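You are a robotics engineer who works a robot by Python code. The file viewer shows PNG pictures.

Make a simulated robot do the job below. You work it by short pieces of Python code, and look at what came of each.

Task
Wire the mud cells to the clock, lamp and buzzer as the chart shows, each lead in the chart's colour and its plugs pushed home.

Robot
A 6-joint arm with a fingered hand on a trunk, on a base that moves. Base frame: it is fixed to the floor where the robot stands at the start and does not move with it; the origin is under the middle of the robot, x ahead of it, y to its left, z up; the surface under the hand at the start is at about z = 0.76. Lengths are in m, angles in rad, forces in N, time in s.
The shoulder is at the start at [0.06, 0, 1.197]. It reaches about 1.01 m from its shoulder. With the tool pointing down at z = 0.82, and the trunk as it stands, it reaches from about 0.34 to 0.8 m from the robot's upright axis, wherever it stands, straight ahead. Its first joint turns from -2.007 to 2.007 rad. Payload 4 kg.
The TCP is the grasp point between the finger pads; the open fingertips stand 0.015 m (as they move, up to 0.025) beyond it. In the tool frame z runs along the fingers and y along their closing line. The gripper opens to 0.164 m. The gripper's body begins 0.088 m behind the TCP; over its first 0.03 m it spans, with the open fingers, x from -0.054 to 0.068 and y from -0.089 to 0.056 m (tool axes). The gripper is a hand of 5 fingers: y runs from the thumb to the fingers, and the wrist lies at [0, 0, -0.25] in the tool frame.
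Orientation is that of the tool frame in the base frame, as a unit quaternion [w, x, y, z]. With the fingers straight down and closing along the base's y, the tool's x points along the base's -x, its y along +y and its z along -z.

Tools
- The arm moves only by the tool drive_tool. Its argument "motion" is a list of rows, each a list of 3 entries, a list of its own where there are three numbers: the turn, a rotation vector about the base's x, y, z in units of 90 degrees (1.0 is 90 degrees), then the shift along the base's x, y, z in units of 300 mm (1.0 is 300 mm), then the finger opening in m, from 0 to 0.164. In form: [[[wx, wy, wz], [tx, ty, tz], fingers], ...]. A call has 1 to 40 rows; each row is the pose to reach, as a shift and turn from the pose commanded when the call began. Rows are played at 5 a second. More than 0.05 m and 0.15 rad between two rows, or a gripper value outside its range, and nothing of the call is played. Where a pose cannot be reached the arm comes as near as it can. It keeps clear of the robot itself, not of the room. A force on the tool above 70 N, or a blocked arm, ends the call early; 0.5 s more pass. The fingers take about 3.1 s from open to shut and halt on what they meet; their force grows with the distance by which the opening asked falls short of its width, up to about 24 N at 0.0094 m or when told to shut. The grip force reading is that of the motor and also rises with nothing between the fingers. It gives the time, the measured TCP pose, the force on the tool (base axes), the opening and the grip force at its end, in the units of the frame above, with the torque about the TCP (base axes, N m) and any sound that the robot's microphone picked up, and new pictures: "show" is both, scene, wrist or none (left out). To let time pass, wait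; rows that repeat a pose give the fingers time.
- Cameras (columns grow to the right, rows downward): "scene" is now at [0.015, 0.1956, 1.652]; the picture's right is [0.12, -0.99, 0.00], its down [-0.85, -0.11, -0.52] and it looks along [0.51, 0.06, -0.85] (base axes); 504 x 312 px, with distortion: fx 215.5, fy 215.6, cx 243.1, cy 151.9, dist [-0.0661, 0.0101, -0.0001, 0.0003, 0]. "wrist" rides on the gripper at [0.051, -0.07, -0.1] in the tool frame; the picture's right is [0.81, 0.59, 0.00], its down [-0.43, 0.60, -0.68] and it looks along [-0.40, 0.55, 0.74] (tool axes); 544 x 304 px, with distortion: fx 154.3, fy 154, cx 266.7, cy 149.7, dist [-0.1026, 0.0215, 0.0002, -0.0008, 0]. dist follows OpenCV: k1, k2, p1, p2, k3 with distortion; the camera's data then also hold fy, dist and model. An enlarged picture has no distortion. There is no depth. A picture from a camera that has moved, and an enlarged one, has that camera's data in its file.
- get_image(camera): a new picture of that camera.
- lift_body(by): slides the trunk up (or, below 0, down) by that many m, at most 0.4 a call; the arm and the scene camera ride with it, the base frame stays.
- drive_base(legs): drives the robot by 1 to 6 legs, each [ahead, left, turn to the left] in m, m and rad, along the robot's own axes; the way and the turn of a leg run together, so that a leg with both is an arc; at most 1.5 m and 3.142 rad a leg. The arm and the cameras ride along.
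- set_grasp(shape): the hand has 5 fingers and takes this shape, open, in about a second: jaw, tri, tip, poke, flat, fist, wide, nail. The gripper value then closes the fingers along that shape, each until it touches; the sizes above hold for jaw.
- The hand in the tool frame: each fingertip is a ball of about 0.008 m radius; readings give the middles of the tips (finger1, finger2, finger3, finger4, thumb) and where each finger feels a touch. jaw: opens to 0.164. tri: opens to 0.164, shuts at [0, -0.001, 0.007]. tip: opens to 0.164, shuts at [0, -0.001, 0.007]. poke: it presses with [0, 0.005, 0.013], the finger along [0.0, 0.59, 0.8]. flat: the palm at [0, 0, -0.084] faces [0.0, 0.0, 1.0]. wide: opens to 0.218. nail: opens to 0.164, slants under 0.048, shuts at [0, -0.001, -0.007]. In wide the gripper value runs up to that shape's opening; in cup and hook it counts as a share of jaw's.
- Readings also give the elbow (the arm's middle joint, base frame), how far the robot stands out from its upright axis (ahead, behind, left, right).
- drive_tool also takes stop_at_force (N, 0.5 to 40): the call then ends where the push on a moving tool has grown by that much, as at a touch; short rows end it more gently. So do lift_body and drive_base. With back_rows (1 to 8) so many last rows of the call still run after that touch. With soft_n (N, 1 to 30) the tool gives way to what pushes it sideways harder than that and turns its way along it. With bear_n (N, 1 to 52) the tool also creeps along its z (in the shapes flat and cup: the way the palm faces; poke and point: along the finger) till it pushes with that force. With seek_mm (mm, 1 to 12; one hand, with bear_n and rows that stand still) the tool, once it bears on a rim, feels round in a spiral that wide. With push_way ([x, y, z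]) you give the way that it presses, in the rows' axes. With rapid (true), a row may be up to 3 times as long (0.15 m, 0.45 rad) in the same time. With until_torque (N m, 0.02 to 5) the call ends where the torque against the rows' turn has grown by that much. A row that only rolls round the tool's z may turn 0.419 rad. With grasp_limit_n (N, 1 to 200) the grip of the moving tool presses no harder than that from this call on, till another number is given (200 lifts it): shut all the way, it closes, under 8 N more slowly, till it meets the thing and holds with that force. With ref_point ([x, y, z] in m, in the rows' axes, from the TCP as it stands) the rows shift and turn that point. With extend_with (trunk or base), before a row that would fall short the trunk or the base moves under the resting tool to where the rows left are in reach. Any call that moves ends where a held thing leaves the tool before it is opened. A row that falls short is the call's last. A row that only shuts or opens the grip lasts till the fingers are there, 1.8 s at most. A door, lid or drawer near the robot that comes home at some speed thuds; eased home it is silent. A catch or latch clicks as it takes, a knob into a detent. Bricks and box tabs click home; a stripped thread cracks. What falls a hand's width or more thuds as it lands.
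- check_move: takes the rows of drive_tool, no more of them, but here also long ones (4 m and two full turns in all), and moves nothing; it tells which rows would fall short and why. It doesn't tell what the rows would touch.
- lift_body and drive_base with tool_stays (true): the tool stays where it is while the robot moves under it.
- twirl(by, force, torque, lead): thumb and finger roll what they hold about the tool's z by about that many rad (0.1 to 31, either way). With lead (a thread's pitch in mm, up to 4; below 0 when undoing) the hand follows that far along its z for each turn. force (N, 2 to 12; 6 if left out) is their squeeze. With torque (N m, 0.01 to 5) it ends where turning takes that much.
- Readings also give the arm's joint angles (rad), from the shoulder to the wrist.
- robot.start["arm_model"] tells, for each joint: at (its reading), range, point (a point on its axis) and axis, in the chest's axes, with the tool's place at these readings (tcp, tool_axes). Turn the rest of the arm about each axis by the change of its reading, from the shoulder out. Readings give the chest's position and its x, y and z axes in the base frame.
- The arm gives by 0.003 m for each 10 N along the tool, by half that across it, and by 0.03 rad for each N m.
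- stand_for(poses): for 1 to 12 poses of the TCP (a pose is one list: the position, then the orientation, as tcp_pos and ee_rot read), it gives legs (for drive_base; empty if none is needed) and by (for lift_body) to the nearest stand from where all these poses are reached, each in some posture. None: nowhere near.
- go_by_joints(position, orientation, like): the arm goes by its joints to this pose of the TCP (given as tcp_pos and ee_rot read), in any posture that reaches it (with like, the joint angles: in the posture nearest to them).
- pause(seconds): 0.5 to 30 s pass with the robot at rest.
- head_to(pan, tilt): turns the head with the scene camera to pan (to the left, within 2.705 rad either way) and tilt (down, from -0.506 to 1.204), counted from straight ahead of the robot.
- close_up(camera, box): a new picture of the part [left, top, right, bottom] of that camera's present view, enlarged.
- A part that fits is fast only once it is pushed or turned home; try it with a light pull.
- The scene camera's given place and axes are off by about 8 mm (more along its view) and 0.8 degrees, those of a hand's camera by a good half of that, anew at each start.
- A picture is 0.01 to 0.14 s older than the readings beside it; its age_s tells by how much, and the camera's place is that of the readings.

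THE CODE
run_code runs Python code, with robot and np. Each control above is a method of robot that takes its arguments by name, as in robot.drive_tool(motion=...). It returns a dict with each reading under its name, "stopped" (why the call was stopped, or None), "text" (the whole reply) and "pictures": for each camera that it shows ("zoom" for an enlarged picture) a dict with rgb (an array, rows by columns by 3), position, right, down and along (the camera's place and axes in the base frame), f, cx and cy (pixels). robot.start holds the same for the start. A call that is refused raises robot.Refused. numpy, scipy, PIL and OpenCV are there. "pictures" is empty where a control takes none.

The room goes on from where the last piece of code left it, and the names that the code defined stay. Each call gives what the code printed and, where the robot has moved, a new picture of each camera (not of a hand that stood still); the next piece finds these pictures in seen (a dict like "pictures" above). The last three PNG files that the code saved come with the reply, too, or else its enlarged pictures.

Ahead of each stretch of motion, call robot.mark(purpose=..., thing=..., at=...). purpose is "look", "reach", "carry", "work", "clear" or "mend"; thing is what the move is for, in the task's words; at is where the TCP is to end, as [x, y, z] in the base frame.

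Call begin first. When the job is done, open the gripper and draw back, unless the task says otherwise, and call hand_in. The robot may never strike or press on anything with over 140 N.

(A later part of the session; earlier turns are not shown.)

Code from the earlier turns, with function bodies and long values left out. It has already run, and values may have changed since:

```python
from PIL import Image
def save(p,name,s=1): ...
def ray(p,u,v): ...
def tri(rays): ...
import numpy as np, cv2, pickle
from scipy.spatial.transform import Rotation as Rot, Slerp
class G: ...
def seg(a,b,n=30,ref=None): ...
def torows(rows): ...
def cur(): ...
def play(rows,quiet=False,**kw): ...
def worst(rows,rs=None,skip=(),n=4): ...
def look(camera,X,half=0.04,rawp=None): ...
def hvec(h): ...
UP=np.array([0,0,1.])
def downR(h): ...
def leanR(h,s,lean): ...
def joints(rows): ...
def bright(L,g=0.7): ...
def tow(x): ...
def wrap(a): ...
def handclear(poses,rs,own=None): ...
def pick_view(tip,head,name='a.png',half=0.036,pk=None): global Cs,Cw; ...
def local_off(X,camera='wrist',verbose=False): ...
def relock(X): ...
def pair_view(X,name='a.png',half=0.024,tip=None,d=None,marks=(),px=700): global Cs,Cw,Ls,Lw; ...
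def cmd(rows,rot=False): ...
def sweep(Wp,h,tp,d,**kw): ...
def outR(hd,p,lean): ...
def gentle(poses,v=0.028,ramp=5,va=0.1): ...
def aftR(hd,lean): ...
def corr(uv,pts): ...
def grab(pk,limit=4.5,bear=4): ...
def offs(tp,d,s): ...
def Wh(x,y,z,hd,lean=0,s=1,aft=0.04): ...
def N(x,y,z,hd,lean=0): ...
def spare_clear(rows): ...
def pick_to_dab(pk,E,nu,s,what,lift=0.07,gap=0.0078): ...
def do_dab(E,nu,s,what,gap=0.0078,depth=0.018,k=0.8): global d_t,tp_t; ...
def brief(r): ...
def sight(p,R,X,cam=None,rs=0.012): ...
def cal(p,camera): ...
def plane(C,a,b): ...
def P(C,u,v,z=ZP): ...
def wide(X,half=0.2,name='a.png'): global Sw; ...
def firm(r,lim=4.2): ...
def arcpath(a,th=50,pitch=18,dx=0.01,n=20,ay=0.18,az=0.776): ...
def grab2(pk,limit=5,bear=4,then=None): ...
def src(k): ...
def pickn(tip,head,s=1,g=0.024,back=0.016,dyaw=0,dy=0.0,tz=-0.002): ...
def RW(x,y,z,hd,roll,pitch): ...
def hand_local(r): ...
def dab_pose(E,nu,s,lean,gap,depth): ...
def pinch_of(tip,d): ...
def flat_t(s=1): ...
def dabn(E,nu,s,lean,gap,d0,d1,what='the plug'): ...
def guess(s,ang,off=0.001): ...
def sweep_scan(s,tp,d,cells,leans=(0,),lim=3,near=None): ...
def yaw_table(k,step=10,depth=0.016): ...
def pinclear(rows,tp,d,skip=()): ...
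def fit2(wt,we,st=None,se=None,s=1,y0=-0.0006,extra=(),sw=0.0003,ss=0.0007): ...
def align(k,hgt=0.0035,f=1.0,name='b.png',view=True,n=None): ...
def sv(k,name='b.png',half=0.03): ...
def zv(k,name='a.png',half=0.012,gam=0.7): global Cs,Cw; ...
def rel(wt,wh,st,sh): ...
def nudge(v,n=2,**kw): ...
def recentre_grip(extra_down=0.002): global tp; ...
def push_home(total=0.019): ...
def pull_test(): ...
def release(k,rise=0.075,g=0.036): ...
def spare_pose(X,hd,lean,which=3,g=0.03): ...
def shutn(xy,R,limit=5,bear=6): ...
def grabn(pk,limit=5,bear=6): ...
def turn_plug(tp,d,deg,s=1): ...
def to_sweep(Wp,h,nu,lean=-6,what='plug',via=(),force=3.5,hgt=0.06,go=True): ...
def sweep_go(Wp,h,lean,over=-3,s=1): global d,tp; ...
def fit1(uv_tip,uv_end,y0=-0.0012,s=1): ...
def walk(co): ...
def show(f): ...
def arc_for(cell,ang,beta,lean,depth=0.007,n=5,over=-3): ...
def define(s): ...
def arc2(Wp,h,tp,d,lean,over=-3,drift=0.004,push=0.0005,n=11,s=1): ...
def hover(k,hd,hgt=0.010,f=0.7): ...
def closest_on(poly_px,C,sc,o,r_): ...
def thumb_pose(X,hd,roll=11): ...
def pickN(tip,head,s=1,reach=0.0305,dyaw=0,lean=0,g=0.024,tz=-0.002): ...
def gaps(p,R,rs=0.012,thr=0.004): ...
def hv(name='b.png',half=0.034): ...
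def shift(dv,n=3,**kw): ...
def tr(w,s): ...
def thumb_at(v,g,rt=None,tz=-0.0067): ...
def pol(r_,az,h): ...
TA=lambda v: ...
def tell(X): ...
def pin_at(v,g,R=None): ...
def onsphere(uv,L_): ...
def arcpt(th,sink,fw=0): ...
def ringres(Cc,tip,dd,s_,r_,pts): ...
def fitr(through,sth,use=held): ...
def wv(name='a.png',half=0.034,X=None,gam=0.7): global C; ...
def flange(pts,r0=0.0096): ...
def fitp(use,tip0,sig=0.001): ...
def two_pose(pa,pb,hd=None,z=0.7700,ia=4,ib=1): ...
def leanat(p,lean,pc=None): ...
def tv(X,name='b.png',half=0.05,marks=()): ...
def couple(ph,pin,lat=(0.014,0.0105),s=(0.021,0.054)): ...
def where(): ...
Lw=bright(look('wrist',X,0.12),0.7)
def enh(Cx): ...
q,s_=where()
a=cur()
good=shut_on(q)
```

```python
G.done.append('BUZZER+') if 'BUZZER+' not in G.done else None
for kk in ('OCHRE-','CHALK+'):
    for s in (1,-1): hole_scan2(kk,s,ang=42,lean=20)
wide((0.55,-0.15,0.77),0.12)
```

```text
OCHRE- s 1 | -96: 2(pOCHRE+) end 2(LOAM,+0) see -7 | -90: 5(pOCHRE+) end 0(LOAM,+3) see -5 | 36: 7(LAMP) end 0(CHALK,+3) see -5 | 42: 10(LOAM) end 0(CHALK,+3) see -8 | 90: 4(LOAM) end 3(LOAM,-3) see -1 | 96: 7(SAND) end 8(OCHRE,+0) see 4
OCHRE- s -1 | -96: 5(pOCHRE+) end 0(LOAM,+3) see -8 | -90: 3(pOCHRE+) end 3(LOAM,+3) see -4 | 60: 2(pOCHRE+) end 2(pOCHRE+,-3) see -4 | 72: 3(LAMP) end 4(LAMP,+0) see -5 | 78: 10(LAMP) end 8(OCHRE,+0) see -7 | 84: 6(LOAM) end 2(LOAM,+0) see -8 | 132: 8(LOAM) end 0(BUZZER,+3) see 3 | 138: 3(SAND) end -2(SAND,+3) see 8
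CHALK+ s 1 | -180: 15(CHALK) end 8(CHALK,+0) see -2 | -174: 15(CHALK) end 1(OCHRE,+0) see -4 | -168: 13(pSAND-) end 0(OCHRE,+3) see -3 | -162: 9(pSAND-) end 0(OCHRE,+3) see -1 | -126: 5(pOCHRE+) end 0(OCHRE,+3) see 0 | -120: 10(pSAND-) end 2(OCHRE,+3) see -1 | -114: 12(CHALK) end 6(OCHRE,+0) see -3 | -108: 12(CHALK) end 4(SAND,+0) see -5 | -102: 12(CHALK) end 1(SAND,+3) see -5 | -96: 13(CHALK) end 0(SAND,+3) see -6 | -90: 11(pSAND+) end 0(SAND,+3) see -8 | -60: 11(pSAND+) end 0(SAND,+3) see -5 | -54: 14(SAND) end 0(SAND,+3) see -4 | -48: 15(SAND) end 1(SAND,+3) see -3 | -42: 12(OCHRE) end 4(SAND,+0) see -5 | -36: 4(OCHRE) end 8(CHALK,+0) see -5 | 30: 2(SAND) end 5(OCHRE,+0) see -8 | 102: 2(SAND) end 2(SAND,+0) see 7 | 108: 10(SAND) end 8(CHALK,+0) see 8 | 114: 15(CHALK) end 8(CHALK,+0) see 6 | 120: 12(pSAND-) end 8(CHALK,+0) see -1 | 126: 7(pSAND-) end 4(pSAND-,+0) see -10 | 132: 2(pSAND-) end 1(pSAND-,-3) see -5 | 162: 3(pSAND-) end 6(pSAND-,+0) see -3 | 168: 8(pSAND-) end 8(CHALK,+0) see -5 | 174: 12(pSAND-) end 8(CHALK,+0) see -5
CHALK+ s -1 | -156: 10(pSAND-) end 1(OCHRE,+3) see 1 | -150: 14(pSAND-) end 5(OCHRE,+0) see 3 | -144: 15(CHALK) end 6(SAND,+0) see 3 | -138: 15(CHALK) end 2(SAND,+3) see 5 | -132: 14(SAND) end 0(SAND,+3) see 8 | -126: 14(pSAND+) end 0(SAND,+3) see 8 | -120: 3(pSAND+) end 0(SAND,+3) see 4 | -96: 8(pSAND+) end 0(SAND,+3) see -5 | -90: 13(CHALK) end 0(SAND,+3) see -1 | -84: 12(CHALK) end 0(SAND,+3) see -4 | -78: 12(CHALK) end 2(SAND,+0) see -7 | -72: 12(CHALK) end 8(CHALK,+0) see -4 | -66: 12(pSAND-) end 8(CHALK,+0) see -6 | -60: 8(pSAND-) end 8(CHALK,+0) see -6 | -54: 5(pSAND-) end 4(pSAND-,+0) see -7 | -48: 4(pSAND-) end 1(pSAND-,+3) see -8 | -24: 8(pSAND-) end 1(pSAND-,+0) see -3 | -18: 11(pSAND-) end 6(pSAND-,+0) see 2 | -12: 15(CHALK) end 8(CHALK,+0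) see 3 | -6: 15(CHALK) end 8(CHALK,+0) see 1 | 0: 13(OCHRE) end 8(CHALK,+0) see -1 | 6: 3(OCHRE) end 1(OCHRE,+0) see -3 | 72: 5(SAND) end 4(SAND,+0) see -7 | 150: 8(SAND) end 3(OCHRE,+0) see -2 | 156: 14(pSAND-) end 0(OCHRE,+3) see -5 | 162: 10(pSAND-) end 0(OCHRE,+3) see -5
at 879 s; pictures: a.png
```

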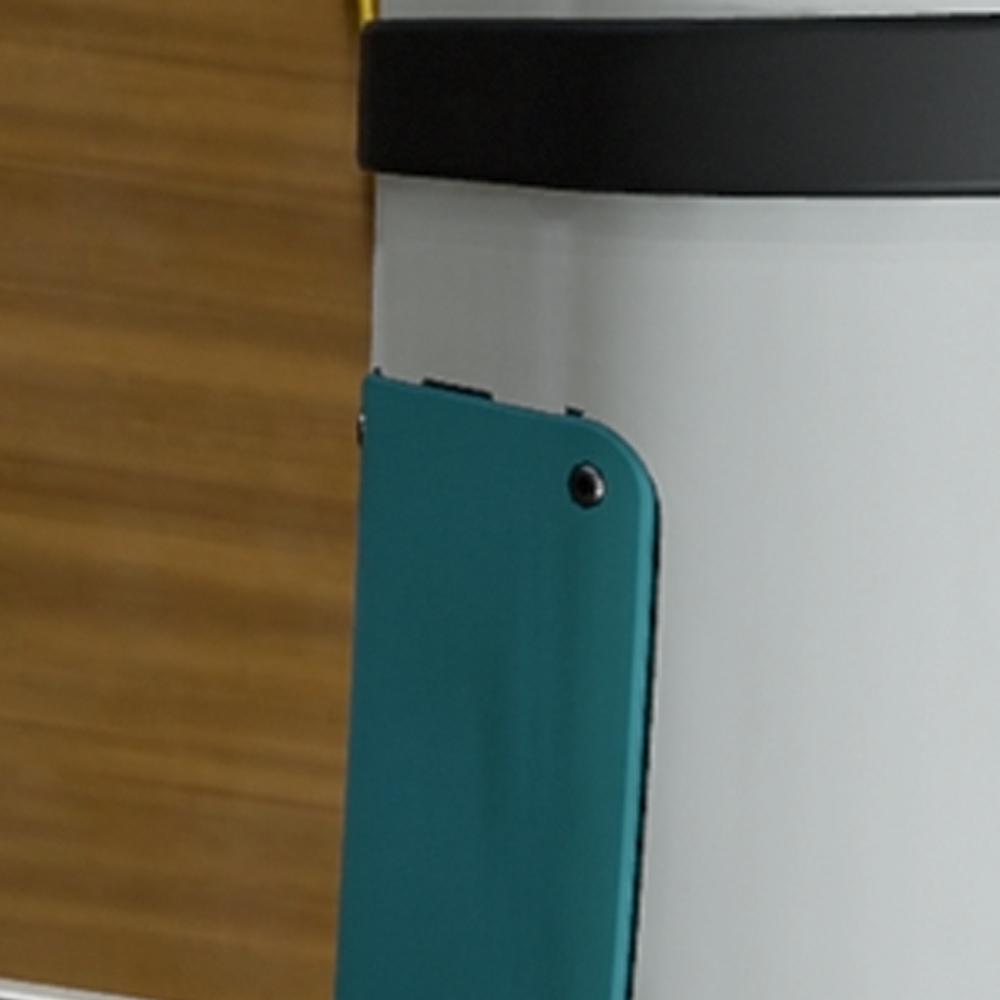

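```python
define('''
def slide_out(az,dist=0.10,z=0.065,g=0.03,hd=None,first=0.034):
    a=cur();F=max(0,G.r['force'][2]);a=(a[0]+UP*F*0.0004,a[1],0.0);h0=headof(G.R);u=hvec(az)
    W=[(a[0],a[1],g),(a[0]+UP*first*0.6+u*0.001,downR(h0),g),(a[0]+UP*first+u*0.008,downR(h0),g),(a[0]+UP*(first+z)/2+u*dist*0.5,downR(h0),g),(a[0]+UP*z+u*dist,downR(h0 if hd is None else hd),g)]
    rows=[a,(a[0],a[1],g)]+resample(smooth(W),vl=0.016);G.spare='out';print('   ',worst(rows[3:],rs=g/2+0.008));G.spare='now'
    robot.mark(purpose='clear',thing='plug in '+k.replace('-','−'),at=[float(v) for v in W[-1][0]])
    r=play(rows,grasp_limit_n=200)
    if k not in G.done: G.done.append(k)
    return r
''')
r=slide_out(-112)
wide((0.66,0.13,0.88),0.14)
```

```text
[(5.2, 'plug BUZZER+', 'tip4', 0), (17.5, 'LAMPtop', 'spare0', 0), (21.7, 'BUZZERtop', 'tip1', 0), (22.6, 'plug LAMP-', 'spare0', 0)]
882.9  tcp [0.6519, 0.0154, 0.8924] F [-0.4, 2.4, -6.1] gap 0.0302 0.0 touch None  j [-0.04, 0.54, 1.6, -0.01, 1.01, 0.74]
    off target mm [-0.4  0.6 -4.5] deg [-0.46  0.17  0.2 ]
at 883 s; pictures: scene, wrist, a.png
```

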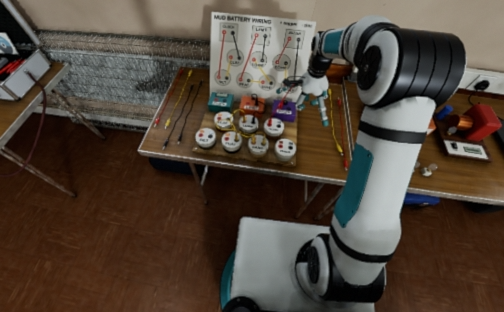

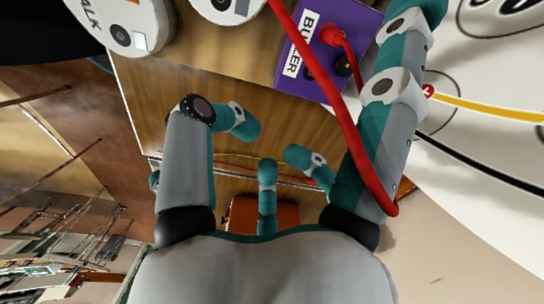

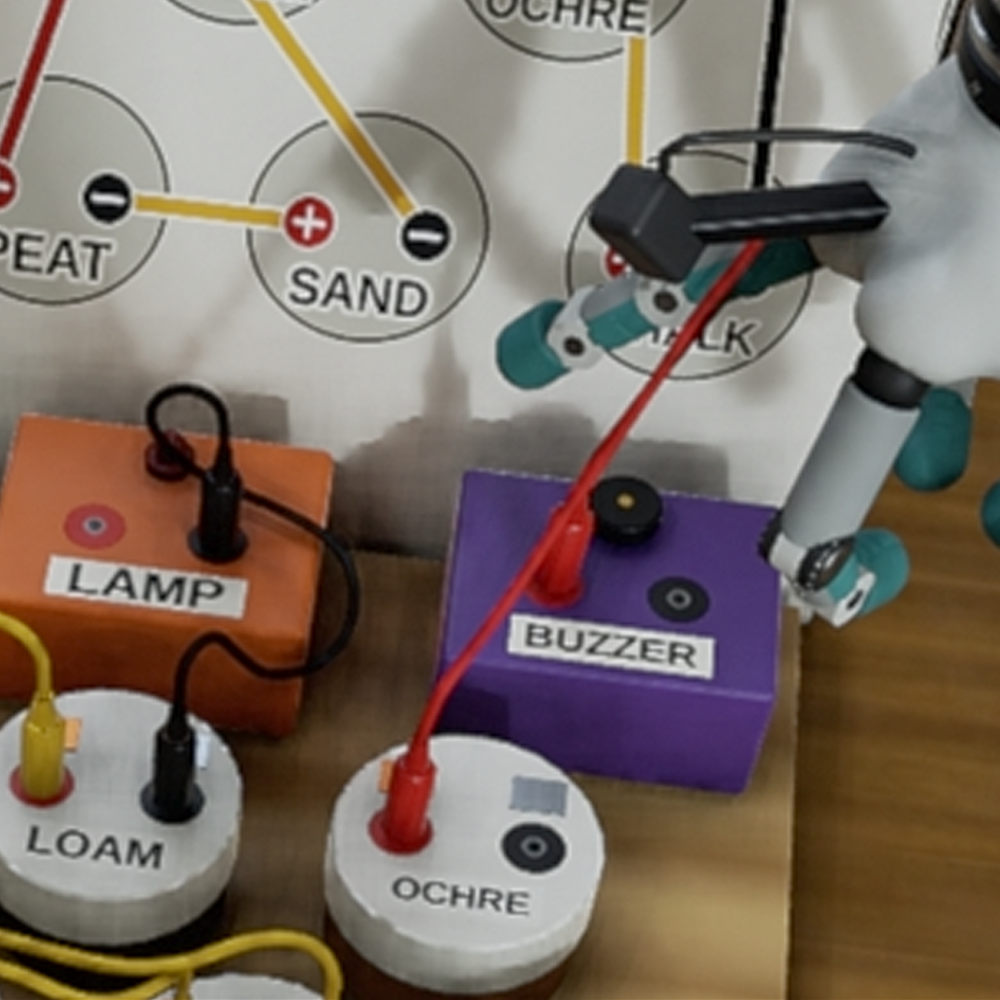

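```python
a=cur();b=(a[0]+np.array([-0.008,0.0,-0.036]),a[1],0.03)
rows=seg(a,b,4) if False else [(a[0]+(b[0]-a[0])*f,a[1],0.03) for f in (0.3,0.6,0.85,1,1)]
G.spare='out';print(worst(rows,rs=0.023));G.spare='now'
robot.mark(purpose='mend',thing='slacken the red cord',at=[float(v) for v in b[0]])
r=play(rows)
wide((0.66,0.11,0.89),0.13)
```

```text
[(1.2, 'plug BUZZER+', 'spare0', 3), (41.3, 'BUZZER', 'spare0', 3), (45.1, 'BUZZERtop', 'spare0', 3), (65.3, 'OCHRE', 'fin4', 3)]
884.0  tcp [0.6444, 0.015, 0.8588] F [-0.6, 0.1, 0.5] gap 0.0302 0.1 touch None  j [-0.03, 0.56, 1.65, 0.01, 0.93, 0.73]
    off target mm [ 0.1  0.2 -2.1] deg [ 0.42  0.19 -0.05]
at 884 s; pictures: scene, wrist, a.png
```

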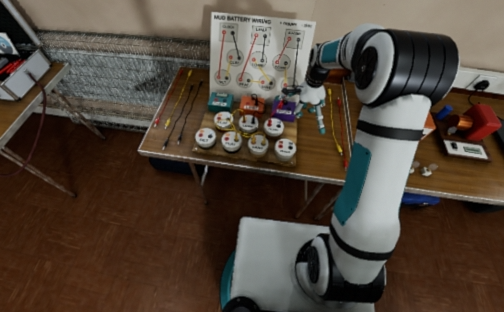

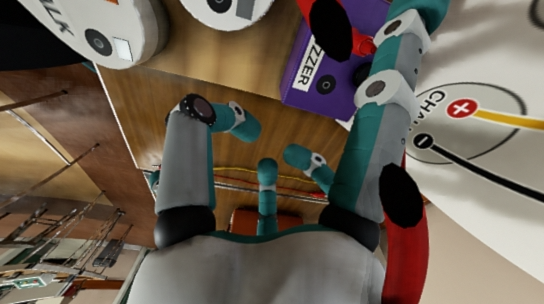

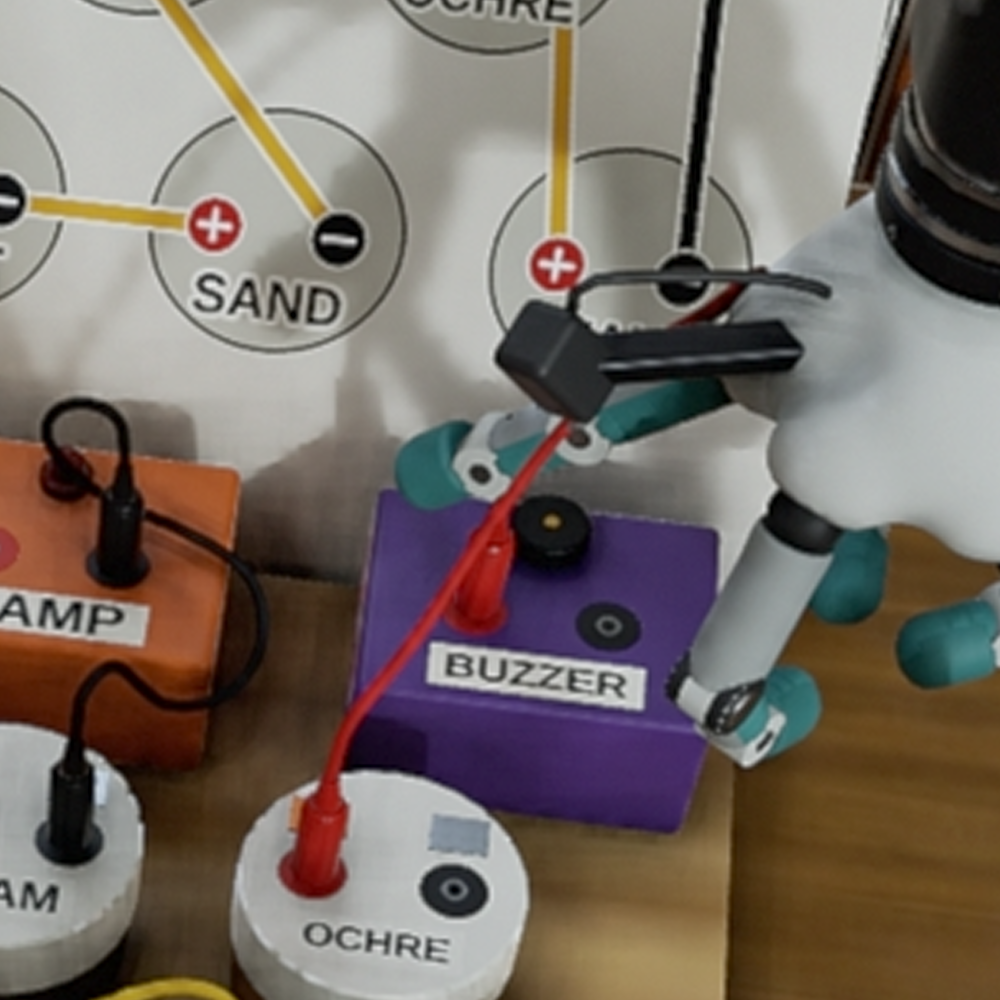

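```python
a=cur();Tl=G.tips[0].copy();Kl=np.array([0.045,-0.015,-0.095]);print(tow(Tl),tow(Kl))
T0=a[0]+a[1].apply(Tl);T1=np.array([0.668,0.180,0.868]);rows=[]
for u in np.linspace(0,1,10)[1:]:
    R=Rot.from_rotvec(np.cross(UP,hvec(68))*np.radians(36*u))*downR(50)
    T=T0+(T1-T0)*np.array([min(1,u*2.2),u,u])+UP*0.006*np.sin(np.pi*u);rows.append((T-R.apply(Tl),R,0.03))
G.spare='out';print(worst(rows,rs=0.023),joints(rows),rows[-1][0],rows[-1][0]+rows[-1][1].apply(Kl));G.spare='now'
print(robot.check_move(motion=torows(rows))['text'][:400])
```

```text
[0.689  0.125  0.8698] [0.6623 0.0584 0.9541]
[(8.1, 'plug BUZZER+', 'spare0', 0), (24.2, 'plug LAMP-', 'spare0', 8), (39.4, 'LAMP', 'spare0', 8), (43.2, 'BUZZER', 'spare0', 0)] {'err': 0.1039, 'step': [0.04, 0.04, 0.06, 0.08, 0.08, 0.09], 'j6': (np.float64(0.98), np.float64(1.41)), 'j7': (np.float64(0.81), np.float64(1.19)), 'end': [-0.35, 0.67, 1.44, -0.46, 1.41, 1.19]} [0.63   0.0852 0.9294] [0.665  0.1726 0.9783]
would fall short: row 8, 9 (row 8: joint 5 at its end (1 is at the shoulder); short by 0.009 m and 0.052 rad; the last pose is in reach with the trunk moved by 0.1 m; with extend_with the robot looks for a place from which the rows are in reach)
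fingertips at the last pose, as now bent (base frame): [[0.668, 0.181, 0.866], [0.654, 0.087, 0.928], [0.639, 0.07, 0.943], [0.538, 0.046, 0.991], [0.613,
at 884 s; pictures: scene, wrist
```

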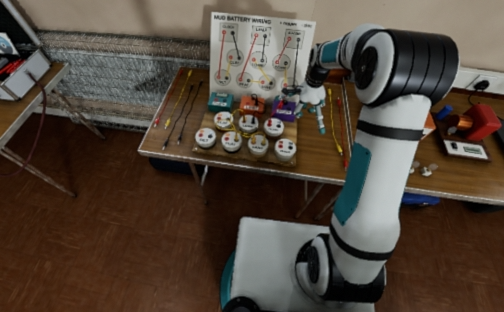

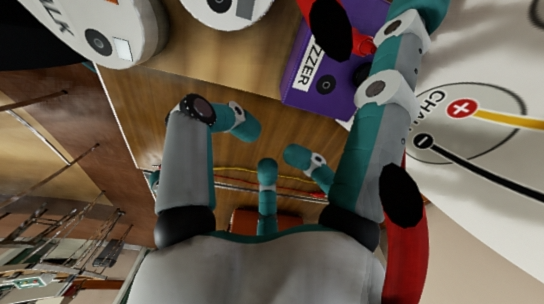

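```python
T1=np.array([0.660,0.180,0.860]);rows=[]
for u in np.linspace(0,1,10)[1:]:
    R=Rot.from_rotvec(np.cross(UP,hvec(84))*np.radians(35*u))*downR(50+12*u)
    T=T0+(T1-T0)*np.array([min(1,u*2.2),u,u])+UP*0.006*np.sin(np.pi*u);rows.append((T-R.apply(Tl),R,0.03))
G.spare='out';j=joints(rows);print(worst(rows,rs=0.023),j,rows[-1][0],rows[-1][0]+rows[-1][1].apply(Kl));G.spare='now'
if j['err']<0.002:
    robot.mark(purpose='mend',thing='ease the red cord off the finger, away from the free sockets',at=[float(v) for v in rows[-1][0]])
    r=play(rows+[rows[-1]]*2,stop_at_force=3);print(r.get('mean force'))
    wide((0.65,0.15,0.90),0.13)
```

```text
[(8.2, 'plug BUZZER+', 'spare0', 0), (29.2, 'plug LAMP-', 'spare0', 8), (31.4, 'LAMP', 'spare0', 8), (42.3, 'BUZZER', 'spare0', 0)] {'err': 0.0, 'step': [0.04, 0.04, 0.05, 0.09, 0.07, 0.07], 'j6': (np.float64(0.96), np.float64(1.39)), 'j7': (np.float64(0.8), np.float64(1.06)), 'end': [-0.37, 0.69, 1.41, -0.55, 1.39, 1.06]} [0.6413 0.0784 0.9194] [0.654  0.1709 0.9701]
889.1  tcp [0.6413, 0.0791, 0.9168] F [-0.7, 0.0, -0.1] gap 0.0302 0.2 touch None  j [-0.37, 0.68, 1.42, -0.55, 1.38, 1.06]
    off target mm [-0.   0.7 -2.6] deg [ 0.08 -0.1  -0.02]
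[-0.19, 0.08, 0.02]
at 889 s; pictures: scene, wrist, a.png
```

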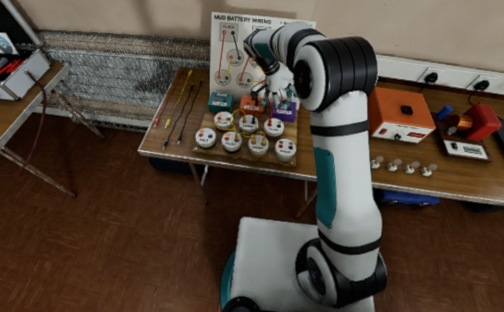

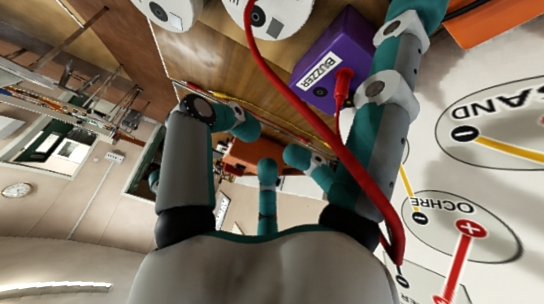

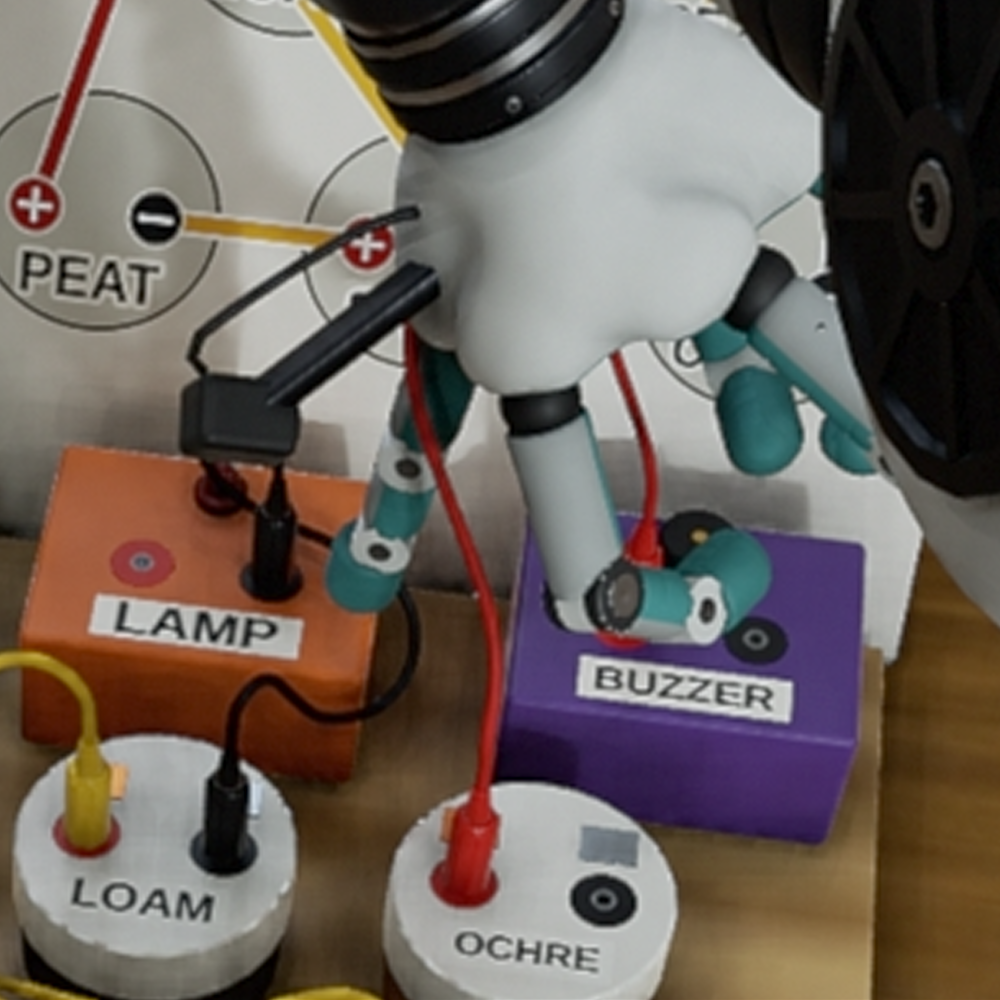

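```python
a=cur();rows=[(a[0]+np.array([-0.02,0.004,0.075])*f,a[1],0.03) for f in np.linspace(0,1,9)[1:]]
print(joints(rows))
robot.mark(purpose='clear',thing='red cord',at=[float(v) for v in rows[-1][0]])
if joints(rows)['err']>0.002:
    rows=[(p,Rot.from_rotvec(np.cross(UP,hvec(84))*np.radians(35-8*(i+1)/8))*downR(62),g) for i,(p,R,g) in enumerate(rows)];print(joints(rows))
r=play(rows,stop_at_force=2.0)
wide((0.65,0.15,0.93),0.14)
```

```text
{'err': 0.0565, 'step': [0.0, 0.02, 0.02, 0.0, 0.02, 0.01], 'j6': (np.float64(1.4), np.float64(1.41)), 'j7': (np.float64(1.02), np.float64(1.05)), 'end': [-0.38, 0.51, 1.5, -0.54, 1.41, 1.02]}
{'err': 0.0, 'step': [0.0, 0.02, 0.01, 0.02, 0.01, 0.02], 'j6': (np.float64(1.39), np.float64(1.41)), 'j7': (np.float64(0.95), np.float64(1.04)), 'end': [-0.34, 0.5, 1.46, -0.43, 1.41, 0.95]}
891.2 STOP stopped in row 4: the force on the tool changed by as much as was aske tcp [0.6331, 0.081, 0.945] F [-0.2, 0.7, -1.7] gap 0.0302 0.1 touch None  j [-0.36, 0.61, 1.45, -0.51, 1.38, 1.02]
    off target mm [ 11.8  -1.4 -49.4] deg [-5.09  0.39  0.29]
at 891 s; pictures: scene, wrist, a.png
```

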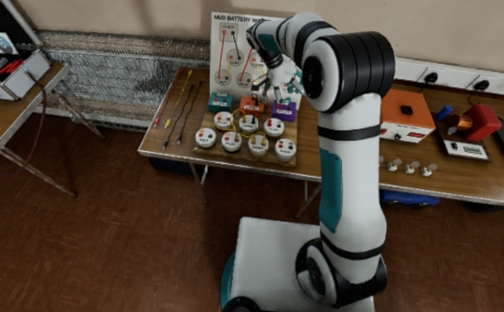

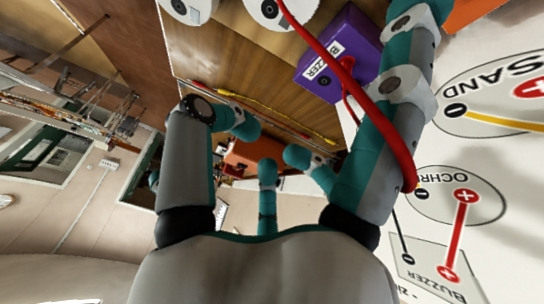

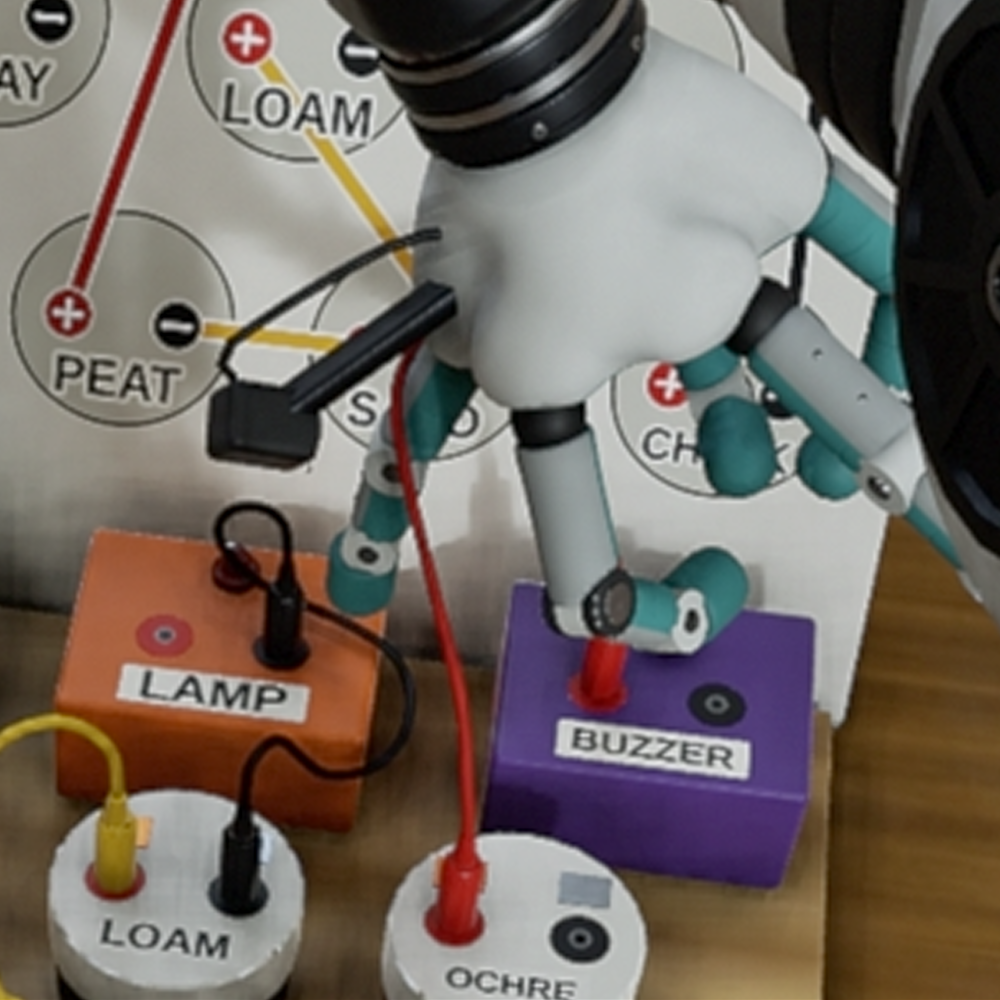

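```python
a=cur();Km=np.array([0.065,-0.021,-0.075]);M0=a[0]+a[1].apply(Km);print(M0)
def R_(ln,az,hd): return Rot.from_rotvec(np.cross(UP,hvec(az))*np.radians(ln))*downR(hd)
R1=R_(38,100,72);sl=Slerp([0,1],Rot.concatenate([a[1],R1]));rows=[]
for u in np.linspace(0,1,7)[1:]:
    M=M0+np.array([-0.012,-0.06,-0.004])*u;rows.append((M-sl(u).apply(Km),sl(u),0.03))
rows2=[(rows[-1][0]+np.array([-0.01,-0.025,0.085])*f,R1,0.03) for f in np.linspace(0,1,9)[1:]]
G.spare='out';print(joints(rows+rows2),worst(rows,rs=0.023),rows[-1][0]+R1.apply(G.tips[0]),rows2[-1][0]+R1.apply(G.tips[0]));G.spare='now'
```

```text
[0.6476 0.1776 0.9723]
{'err': 0.0, 'step': [0.01, 0.02, 0.03, 0.04, 0.03, 0.02], 'j6': (np.float64(1.21), np.float64(1.35)), 'j7': (np.float64(0.83), np.float64(1.01)), 'end': [-0.27, 0.37, 1.62, -0.69, 1.31, 0.83]} [(35.4, 'plug BUZZER+', 'spare0', 5), (46.3, 'plug LAMP-', 'spare0', 0), (48.5, 'plug OCHRE+', 'spare0', 3), (58.6, 'BUZZER', 'spare0', 5)] [0.6447 0.1176 0.8878] [0.6347 0.0926 0.9728]
at 891 s; pictures: none, as the robot has not moved
```

```python
robot.mark(purpose='mend',thing='slip the finger out of the red cord',at=[float(v) for v in rows2[-1][0]])
r=play(rows+[rows[-1]]*2);print(r.get('mean force'))
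if r['mean force'][2]>-1.0:
    r=play(rows2,stop_at_force=2.0)
wide((0.65,0.12,0.93),0.14)
```

```text
893.0  tcp [0.641, 0.0177, 0.9504] F [-0.2, 0.3, -0.5] gap 0.0302 0.2 touch None  j [-0.31, 0.5, 1.64, -0.7, 1.21, 0.96]
    off target mm [-0.  -0.2 -0.2] deg [ 0.44  0.26 -0.28]
[0.24, -0.06, -0.07]
897.0  tcp [0.6326, -0.0069, 1.0367] F [0.6, 0.2, -0.4] gap 0.0302 0.0 touch None  j [-0.27, 0.36, 1.61, -0.68, 1.31, 0.82]
    off target mm [1.6 0.2 1.1] deg [ 0.51  0.17 -0.25]
at 897 s; pictures: scene, wrist, a.png
```

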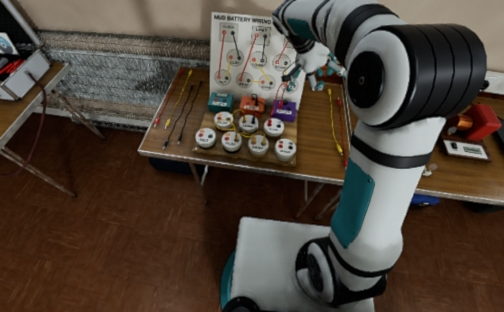

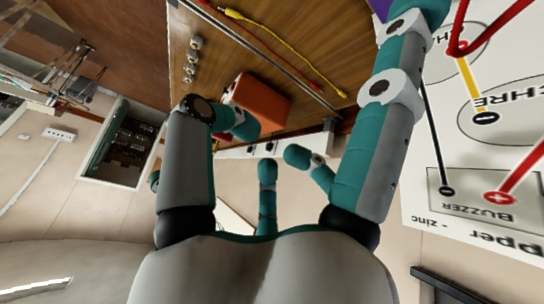

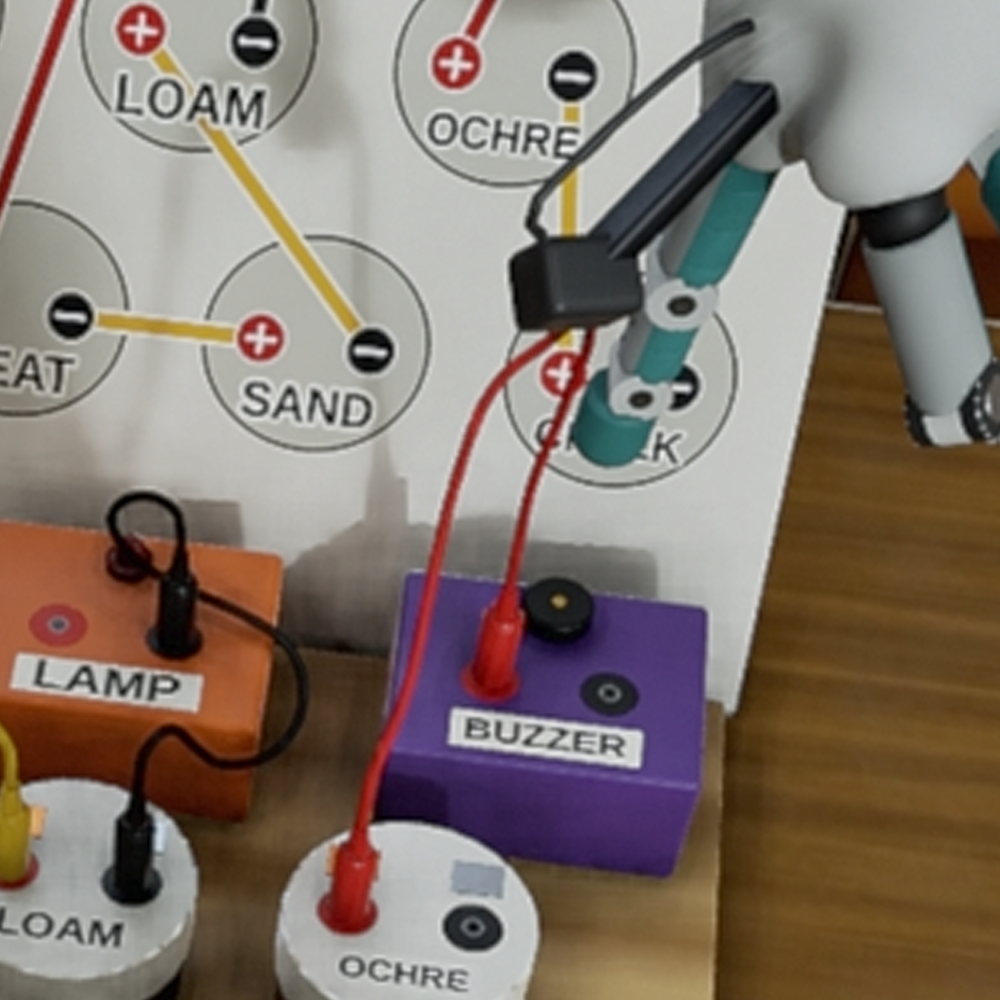

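```python
Wp=seen['wrist'];X,e_=tri([ray(Wp,460,52),ray(Sw,580,322)]);print('apex',X,e_)
wide((0.68,-0.15,0.77),0.24)
```

```text
apex [0.6059 0.108  1.0334] [np.float64(0.0077729344309358265), np.float64(0.007772934430935814)]
at 897 s; pictures: a.png
```

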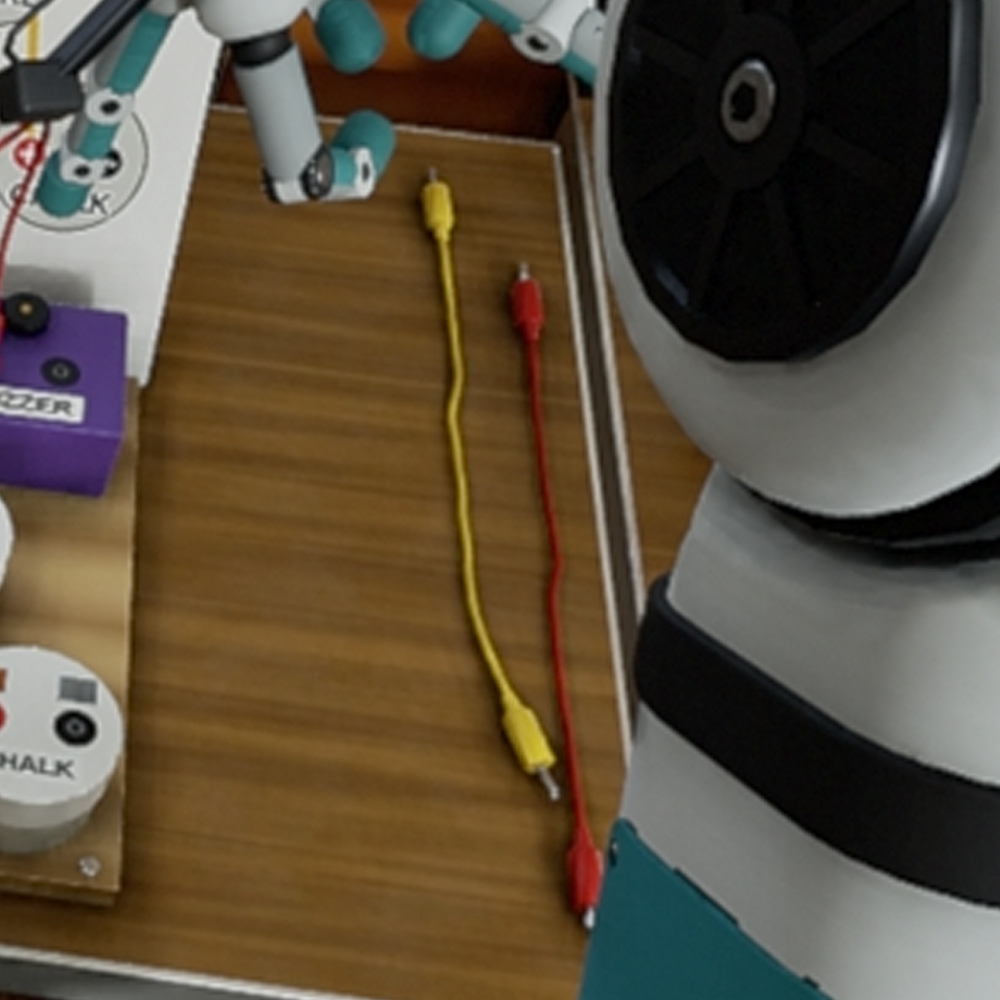

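```python
Tt=P(Sw,556,797,0.7655);Te=P(Sw,503,688,0.7665);Th=np.degrees(np.arctan2(*(Tt-Te)[[1,0]]));print(Tt,Te,Th,np.linalg.norm(Tt-Te))
cordR=np.array([P(Sw,*p,0.7625) for p in [(556,600),(560,690),(568,740),(574,790),(581,830)]]);print(cordR)
Rt=P(Sw,590,927,0.7655);Re=P(Sw,581,828,0.7665);print('R5',Rt,Re,np.degrees(np.arctan2(*(Rt-Re)[[1,0]])),P(Sw,523,262,0.766),'Y far',P(Sw,433,168,0.766))
for s in (1,-1):
  for g in (0.026,0.02):
    pk=pickN(Tt,Th,s=s,reach=0.031,g=g,tz=G.tz);r_=g/2+0.008
    tips=[pk[0]+pk[1].apply([r_*np.cos(a_),r_*np.sin(a_),0]) for a_ in np.radians([54,126,-90])]
    print(s,g,[(t[:2].round(3),round((t[1]-np.interp(t[0],cordR[::-1,0],cordR[::-1,1]))*1000,1)) for t in tips])
```

```text
[ 0.5164 -0.1588  0.7655] [ 0.5716 -0.1414  0.7665] -162.45992219403783 0.057814807360152445
[[ 0.6286 -0.1733  0.7625]
 [ 0.5767 -0.1689  0.7625]
 [ 0.5496 -0.1692  0.7625]
 [ 0.5231 -0.1686  0.7625]
 [ 0.5027 -0.1691  0.7625]]
R5 [ 0.453  -0.1654  0.7655] [ 0.5011 -0.1672  0.7665] 177.76675341492466 [ 0.8495 -0.1809  0.766 ] Y far [ 0.9164 -0.1401  0.766 ]
1 0.026 [(array([ 0.529, -0.136]), np.float64(32.9)), (array([ 0.552, -0.128]), np.float64(40.7)), (array([ 0.552, -0.168]), np.float64(0.8))]
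1 0.02 [(array([ 0.531, -0.138]), np.float64(31.1)), (array([ 0.551, -0.131]), np.float64(37.9)), (array([ 0.551, -0.165]), np.float64(3.7))]
-1 0.026 [(array([ 0.563, -0.163]), np.float64(6.0)), (array([ 0.54 , -0.171]), np.float64(-1.6)), (array([ 0.54 , -0.131]), np.float64(38.4))]
-1 0.02 [(array([ 0.561, -0.161]), np.float64(7.8)), (array([ 0.541, -0.168]), np.float64(1.3)), (array([ 0.541, -0.133]), np.float64(35.5))]
at 897 s; pictures: none, as the robot has not moved
```

```python
show(joints)
print(G.r['chest'] if 'chest' in G.r else [x for x in G.r.keys()])
for p_,ln in [((0.56,-0.17,1.09),0),((0.56,-0.17,1.09),15),((0.39,0,1.14),0),((0.39,0,1.14),15),((0.39,0,1.14),25),((0.42,0,1.18),25),((0.5,0.27,1.10),15),((0.6,0.27,1.08),15)]:
    print(p_,ln,joints([(np.array(p_),leanR(180,1,ln),0)]))
cam=G.scam+np.array([0,0.21,0])
for kk in ('PEAT+','LAMP+'):
    for s in (1,-1): hole_scan2(kk,s,ang=42,lean=20,cam=cam)
```

```text
def joints (rows) : q=G.q.copy(); Q=[]; E=0; L74: for rows; U=it; p=U0; R=U1; g=U2; U=ik(p,R,q); q=U0; e=U1; Q.append(q); E=max(E,e); >L74; L174: Q=np.array(Q); return dict(err=round(E,4),step=np.abs(np.diff(np.r_[([G.q],Q)],axis=0)).max(0).round(2).tolist(),j6=(Q[(slice(None,None),4)].min().round(2),Q[(slice(None,None),4)].max().round(2)),j7=(Q[(slice(None,None),5)].min().round(2),Q[(slice(None,None),5)].max().round(2)),end=Q[-1].round(2).tolist())

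['stopped', 'text', 'clock', 'tcp_pos', 'ee_rot', 'force', 'torque', 'finger_gap', 'finger_force', 'shape', 'fingertips', 'joint angles', 'elbow', "joints allow a turn about the tool's z of", 'trunk travel left (down, up)', 'robot x, y, heading', 'stands out', 'chest position', 'chest axes', 'head pan, tilt', 'pictures']
(0.56, -0.17, 1.09) 0 {'err': 0.0, 'step': [0.6, 0.16, 0.04, 0.68, 0.06, 2.72], 'j6': (np.float64(1.37), np.float64(1.37)), 'j7': (np.float64(-1.9), np.float64(-1.9)), 'end': [0.33, 0.2, 1.57, 0.0, 1.37, -1.9]}
(0.56, -0.17, 1.09) 15 {'err': 0.0, 'step': [0.65, 0.33, 0.18, 0.78, 0.24, 2.81], 'j6': (np.float64(1.07), np.float64(1.07)), 'j7': (np.float64(-1.99), np.float64(-1.99)), 'end': [0.38, 0.03, 1.79, 0.11, 1.07, -1.99]}
(0.39, 0, 1.14) 0 {'err': 0.0834, 'step': [0.26, 0.68, 0.42, 0.68, 0.1, 2.38], 'j6': (np.float64(1.41), np.float64(1.41)), 'j7': (np.float64(-1.56), np.float64(-1.56)), 'end': [-0.01, -0.31, 2.03, 0.0, 1.41, -1.56]}
(0.39, 0, 1.14) 15 {'err': 0.2021, 'step': [0.25, 0.68, 0.38, 0.67, 0.01, 2.37], 'j6': (np.float64(1.32), np.float64(1.32)), 'j7': (np.float64(-1.55), np.float64(-1.55)), 'end': [-0.02, -0.31, 2.0, -0.0, 1.32, -1.55]}
(0.39, 0, 1.14) 25 {'err': 0.3051, 'step': [0.25, 0.68, 0.4, 0.67, 0.13, 2.37], 'j6': (np.float64(1.18), np.float64(1.18)), 'j7': (np.float64(-1.55), np.float64(-1.55)), 'end': [-0.02, -0.31, 2.01, -0.01, 1.18, -1.55]}
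(0.42, 0, 1.18) 25 {'err': 0.2301, 'step': [0.25, 0.68, 0.29, 0.67, 0.06, 2.37], 'j6': (np.float64(1.25), np.float64(1.25)), 'j7': (np.float64(-1.55), np.float64(-1.55)), 'end': [-0.02, -0.31, 1.9, -0.01, 1.25, -1.55]}
(0.5, 0.27, 1.1) 15 {'err': 0.0, 'step': [0.38, 0.33, 0.16, 0.5, 0.17, 1.68], 'j6': (np.float64(1.13), np.float64(1.13)), 'j7': (np.float64(-0.86), np.float64(-0.86)), 'end': [-0.65, 0.03, 1.77, -0.17, 1.13, -0.86]}
(0.6, 0.27, 1.08) 15 {'err': 0.0, 'step': [0.27, 0.09, 0.09, 0.53, 0.19, 1.81], 'j6': (np.float64(1.12), np.float64(1.12)), 'j7': (np.float64(-0.99), np.float64(-0.99)), 'end': [-0.54, 0.27, 1.52, -0.15, 1.12, -0.99]}
PEAT+ s 1 | -150: 5(pPEAT-) end 0(CLAY,+3) see -1 | -144: 8(pPEAT-) end 0(CLAY,+3) see -5 | -138: 10(SAND) end 0(CLAY,+3) see -9 | -90: 4(SAND) end -1(SAND,+5) see -8 | -84: 7(LOAM) end 0(SILT,+3) see -7 | 120: 2(pPEAT-) end 0(SAND,+3) see -1
PEAT+ s -1 | -120: 2(pPEAT-) end 0(SILT,+3) see 4 | -114: 5(pPEAT-) end 0(SILT,+3) see 0 | -108: 8(pPEAT-) end 0(SILT,+3) see -5 | -102: 12(pPEAT-) end 0(SILT,+3) see -9 | -96: 6(SAND) end 0(SILT,+3) see -5 | -48: 8(SAND) end 8(PEAT,+0) see -8 | -42: 3(LOAM) end 2(LOAM,-3) see -6
LAMP+ s 1 | -72: 2(LAMP) end 0(CLOCK,+3) see -1 | -66: 3(pLAMP-) end 0(CLOCK,+3) see -3
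LAMP+ s -1 | 54: 2(pLAMP-) end -4(LAMPtop,+0) see -2 | 60: 4(pLAMP-) end -4(LAMPtop,+0) see -2 | 66: 5(pLAMP-) end -4(LAMPtop,+0) see -3
at 897 s; pictures: none, as the robot has not moved
```

```python
wide((0.64,0.50,0.77),0.26)
```

```text
Traceback (most recent call last):
  File "code547", line 1, in <module>
    wide((0.64,0.50,0.77),0.26)
    ~~~~^^^^^^^^^^^^^^^^^^^^^^^
  File "code217", line 8, in wide
    X=np.array(X,float); Sw=crop(bright(look('scene',X,half),0.8),X,half,1000); save(Sw['rgb'],name)
                                        ~~~~^^^^^^^^^^^^^^^^
TypeError: 'numpy.ndarray' object is not callable
at 897 s; pictures: 3105_zoom.png
```

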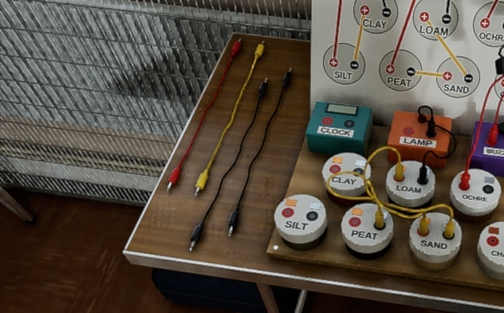

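```python
import gc,types
print([o for o in gc.get_objects() if isinstance(o,types.FunctionType) and o.__name__=='cam'])
show(look)
users=[n for n,f in list(globals().items()) if isinstance(f,types.FunctionType) and 'cam' in f.__code__.co_names];print(users)
for n in users:
    if n!='look': show(globals()[n])
for n in ('ray','proj','crop','P'): show(globals()[n])
print({k_:(v if not hasattr(v,'shape') or v.size<10 else v.shape) for k_,v in Sw.items()})
print({k_:(v if not hasattr(v,'shape') or v.size<10 else v.shape) for k_,v in Lw.items()})
```

```text
[]
def look (camera, X, half=0.04, rawp=None) : if_true rawp>L50; rawp; L50: p=cal(raw(camera),camera); U=rawpx(p,X); uv=U0; z=U1; U=uv[0]; u=U0; v=U1; U=p['rgb'].shape[:2]; H=U0; W=U1; hh=np.clip(((half/z[0])*p['f']),(H/12),((H/2)-1)); hw=((hh*W)/H); u=np.clip(u,hw,(W-hw)); v=np.clip(v,hh,(H-hh)); n=zoom([(u-hw),(v-hh),(u+hw),(v+hh)],camera); o=cal(n,camera); o['nom']=cam(n); return o

['look', 'addobs']
def addobs (camera, k, p, uv, shot, sig=0.0004, X=None) : if_false ('nom' in p)>L66; >L86; L66: L86: dict(camera(cam=k,k=p['nom'],p=cam(p),uv=np.array(uv,float),shot=shot,sig=sig,X=X)); return

def ray (p, u, v) : d=((np.array(p['along'])+((np.array(p['right'])*(u-p['cx']))/p['f']))+((np.array(p['down'])*(v-p['cy']))/p['f'])); return (np.array(p['position']),(d/np.linalg.norm(d)))

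def proj (p, X) : X=(np.asarray(X,float)-p['position']); z=(X@p['along']); return np.stack([(p['cx']+((p['f']*(X@p['right']))/z)),(p['cy']+((p['f']*(X@p['down']))/z))],-1)

def crop (p, X, half, px=900) : c=proj(p,X); k=((half/((np.asarray(X)-p['position'])@p['along']))*p['f']); s=((px/2)/k); M=np.array([[s,0,((px/2)-(s*c[0]))],[0,s,((px/2)-(s*c[1]))]]); o=dict(p); o['rgb']=cv2.warpAffine(p['rgb'],M,(px,px),flags=cv2.INTER_CUBIC); o['f']=(p['f']*s); o['cx']=((s*p['cx'])+M[(0, 2)]); o['cy']=((s*p['cy'])+M[(1, 2)]); o.pop('nom',None); return o

def P (C, u, v, z=0.7667) : return onz(C,u,v,z)

{'position': array([0.03  , 0.189 , 1.4988]), 'right': array([ 0.1232, -0.9924,  0.0073]), 'down': array([-0.8436, -0.1086, -0.5259]), 'along': array([ 0.5227,  0.0586, -0.8505]), 'f': np.float64(1957.812856731274), 'cx': np.float64(-356.6688451340772), 'cy': np.float64(767.0054645350059), 'age_s': 0.03, 'rgb': (1000, 1000, 3)}
{'position': array([0.6356, 0.1567, 0.9592]), 'right': array([0.9046, 0.3024, 0.3005]), 'down': array([ 0.1424, -0.8787,  0.4557]), 'along': array([ 0.4018, -0.3694, -0.8379]), 'f': 503.0, 'cx': 282.2, 'cy': 164.9, 'age_s': 0.025, 'rgb': (307, 544, 3), 'nom': {'position': array([0.6389, 0.1574, 0.9527]), 'right': array([0.9024, 0.305 , 0.3043]), 'down': array([ 0.1401, -0.8755,  0.4624]), 'along': array([ 0.4075, -0.3747, -0.8328]), 'f': 503.0, 'cx': 282.2, 'cy': 164.9, 'age_s': 0.025}}
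at 897 s; pictures: none, as the robot has not moved
```

```python
def cam(p): return {k_:(np.array(v,float) if k_ in ('position','right','down','along') else v) for k_,v in p.items() if k_ not in ('rgb','nom')}
wide((0.64,0.50,0.77),0.26)
```

```text
at 897 s; pictures: a.png
```

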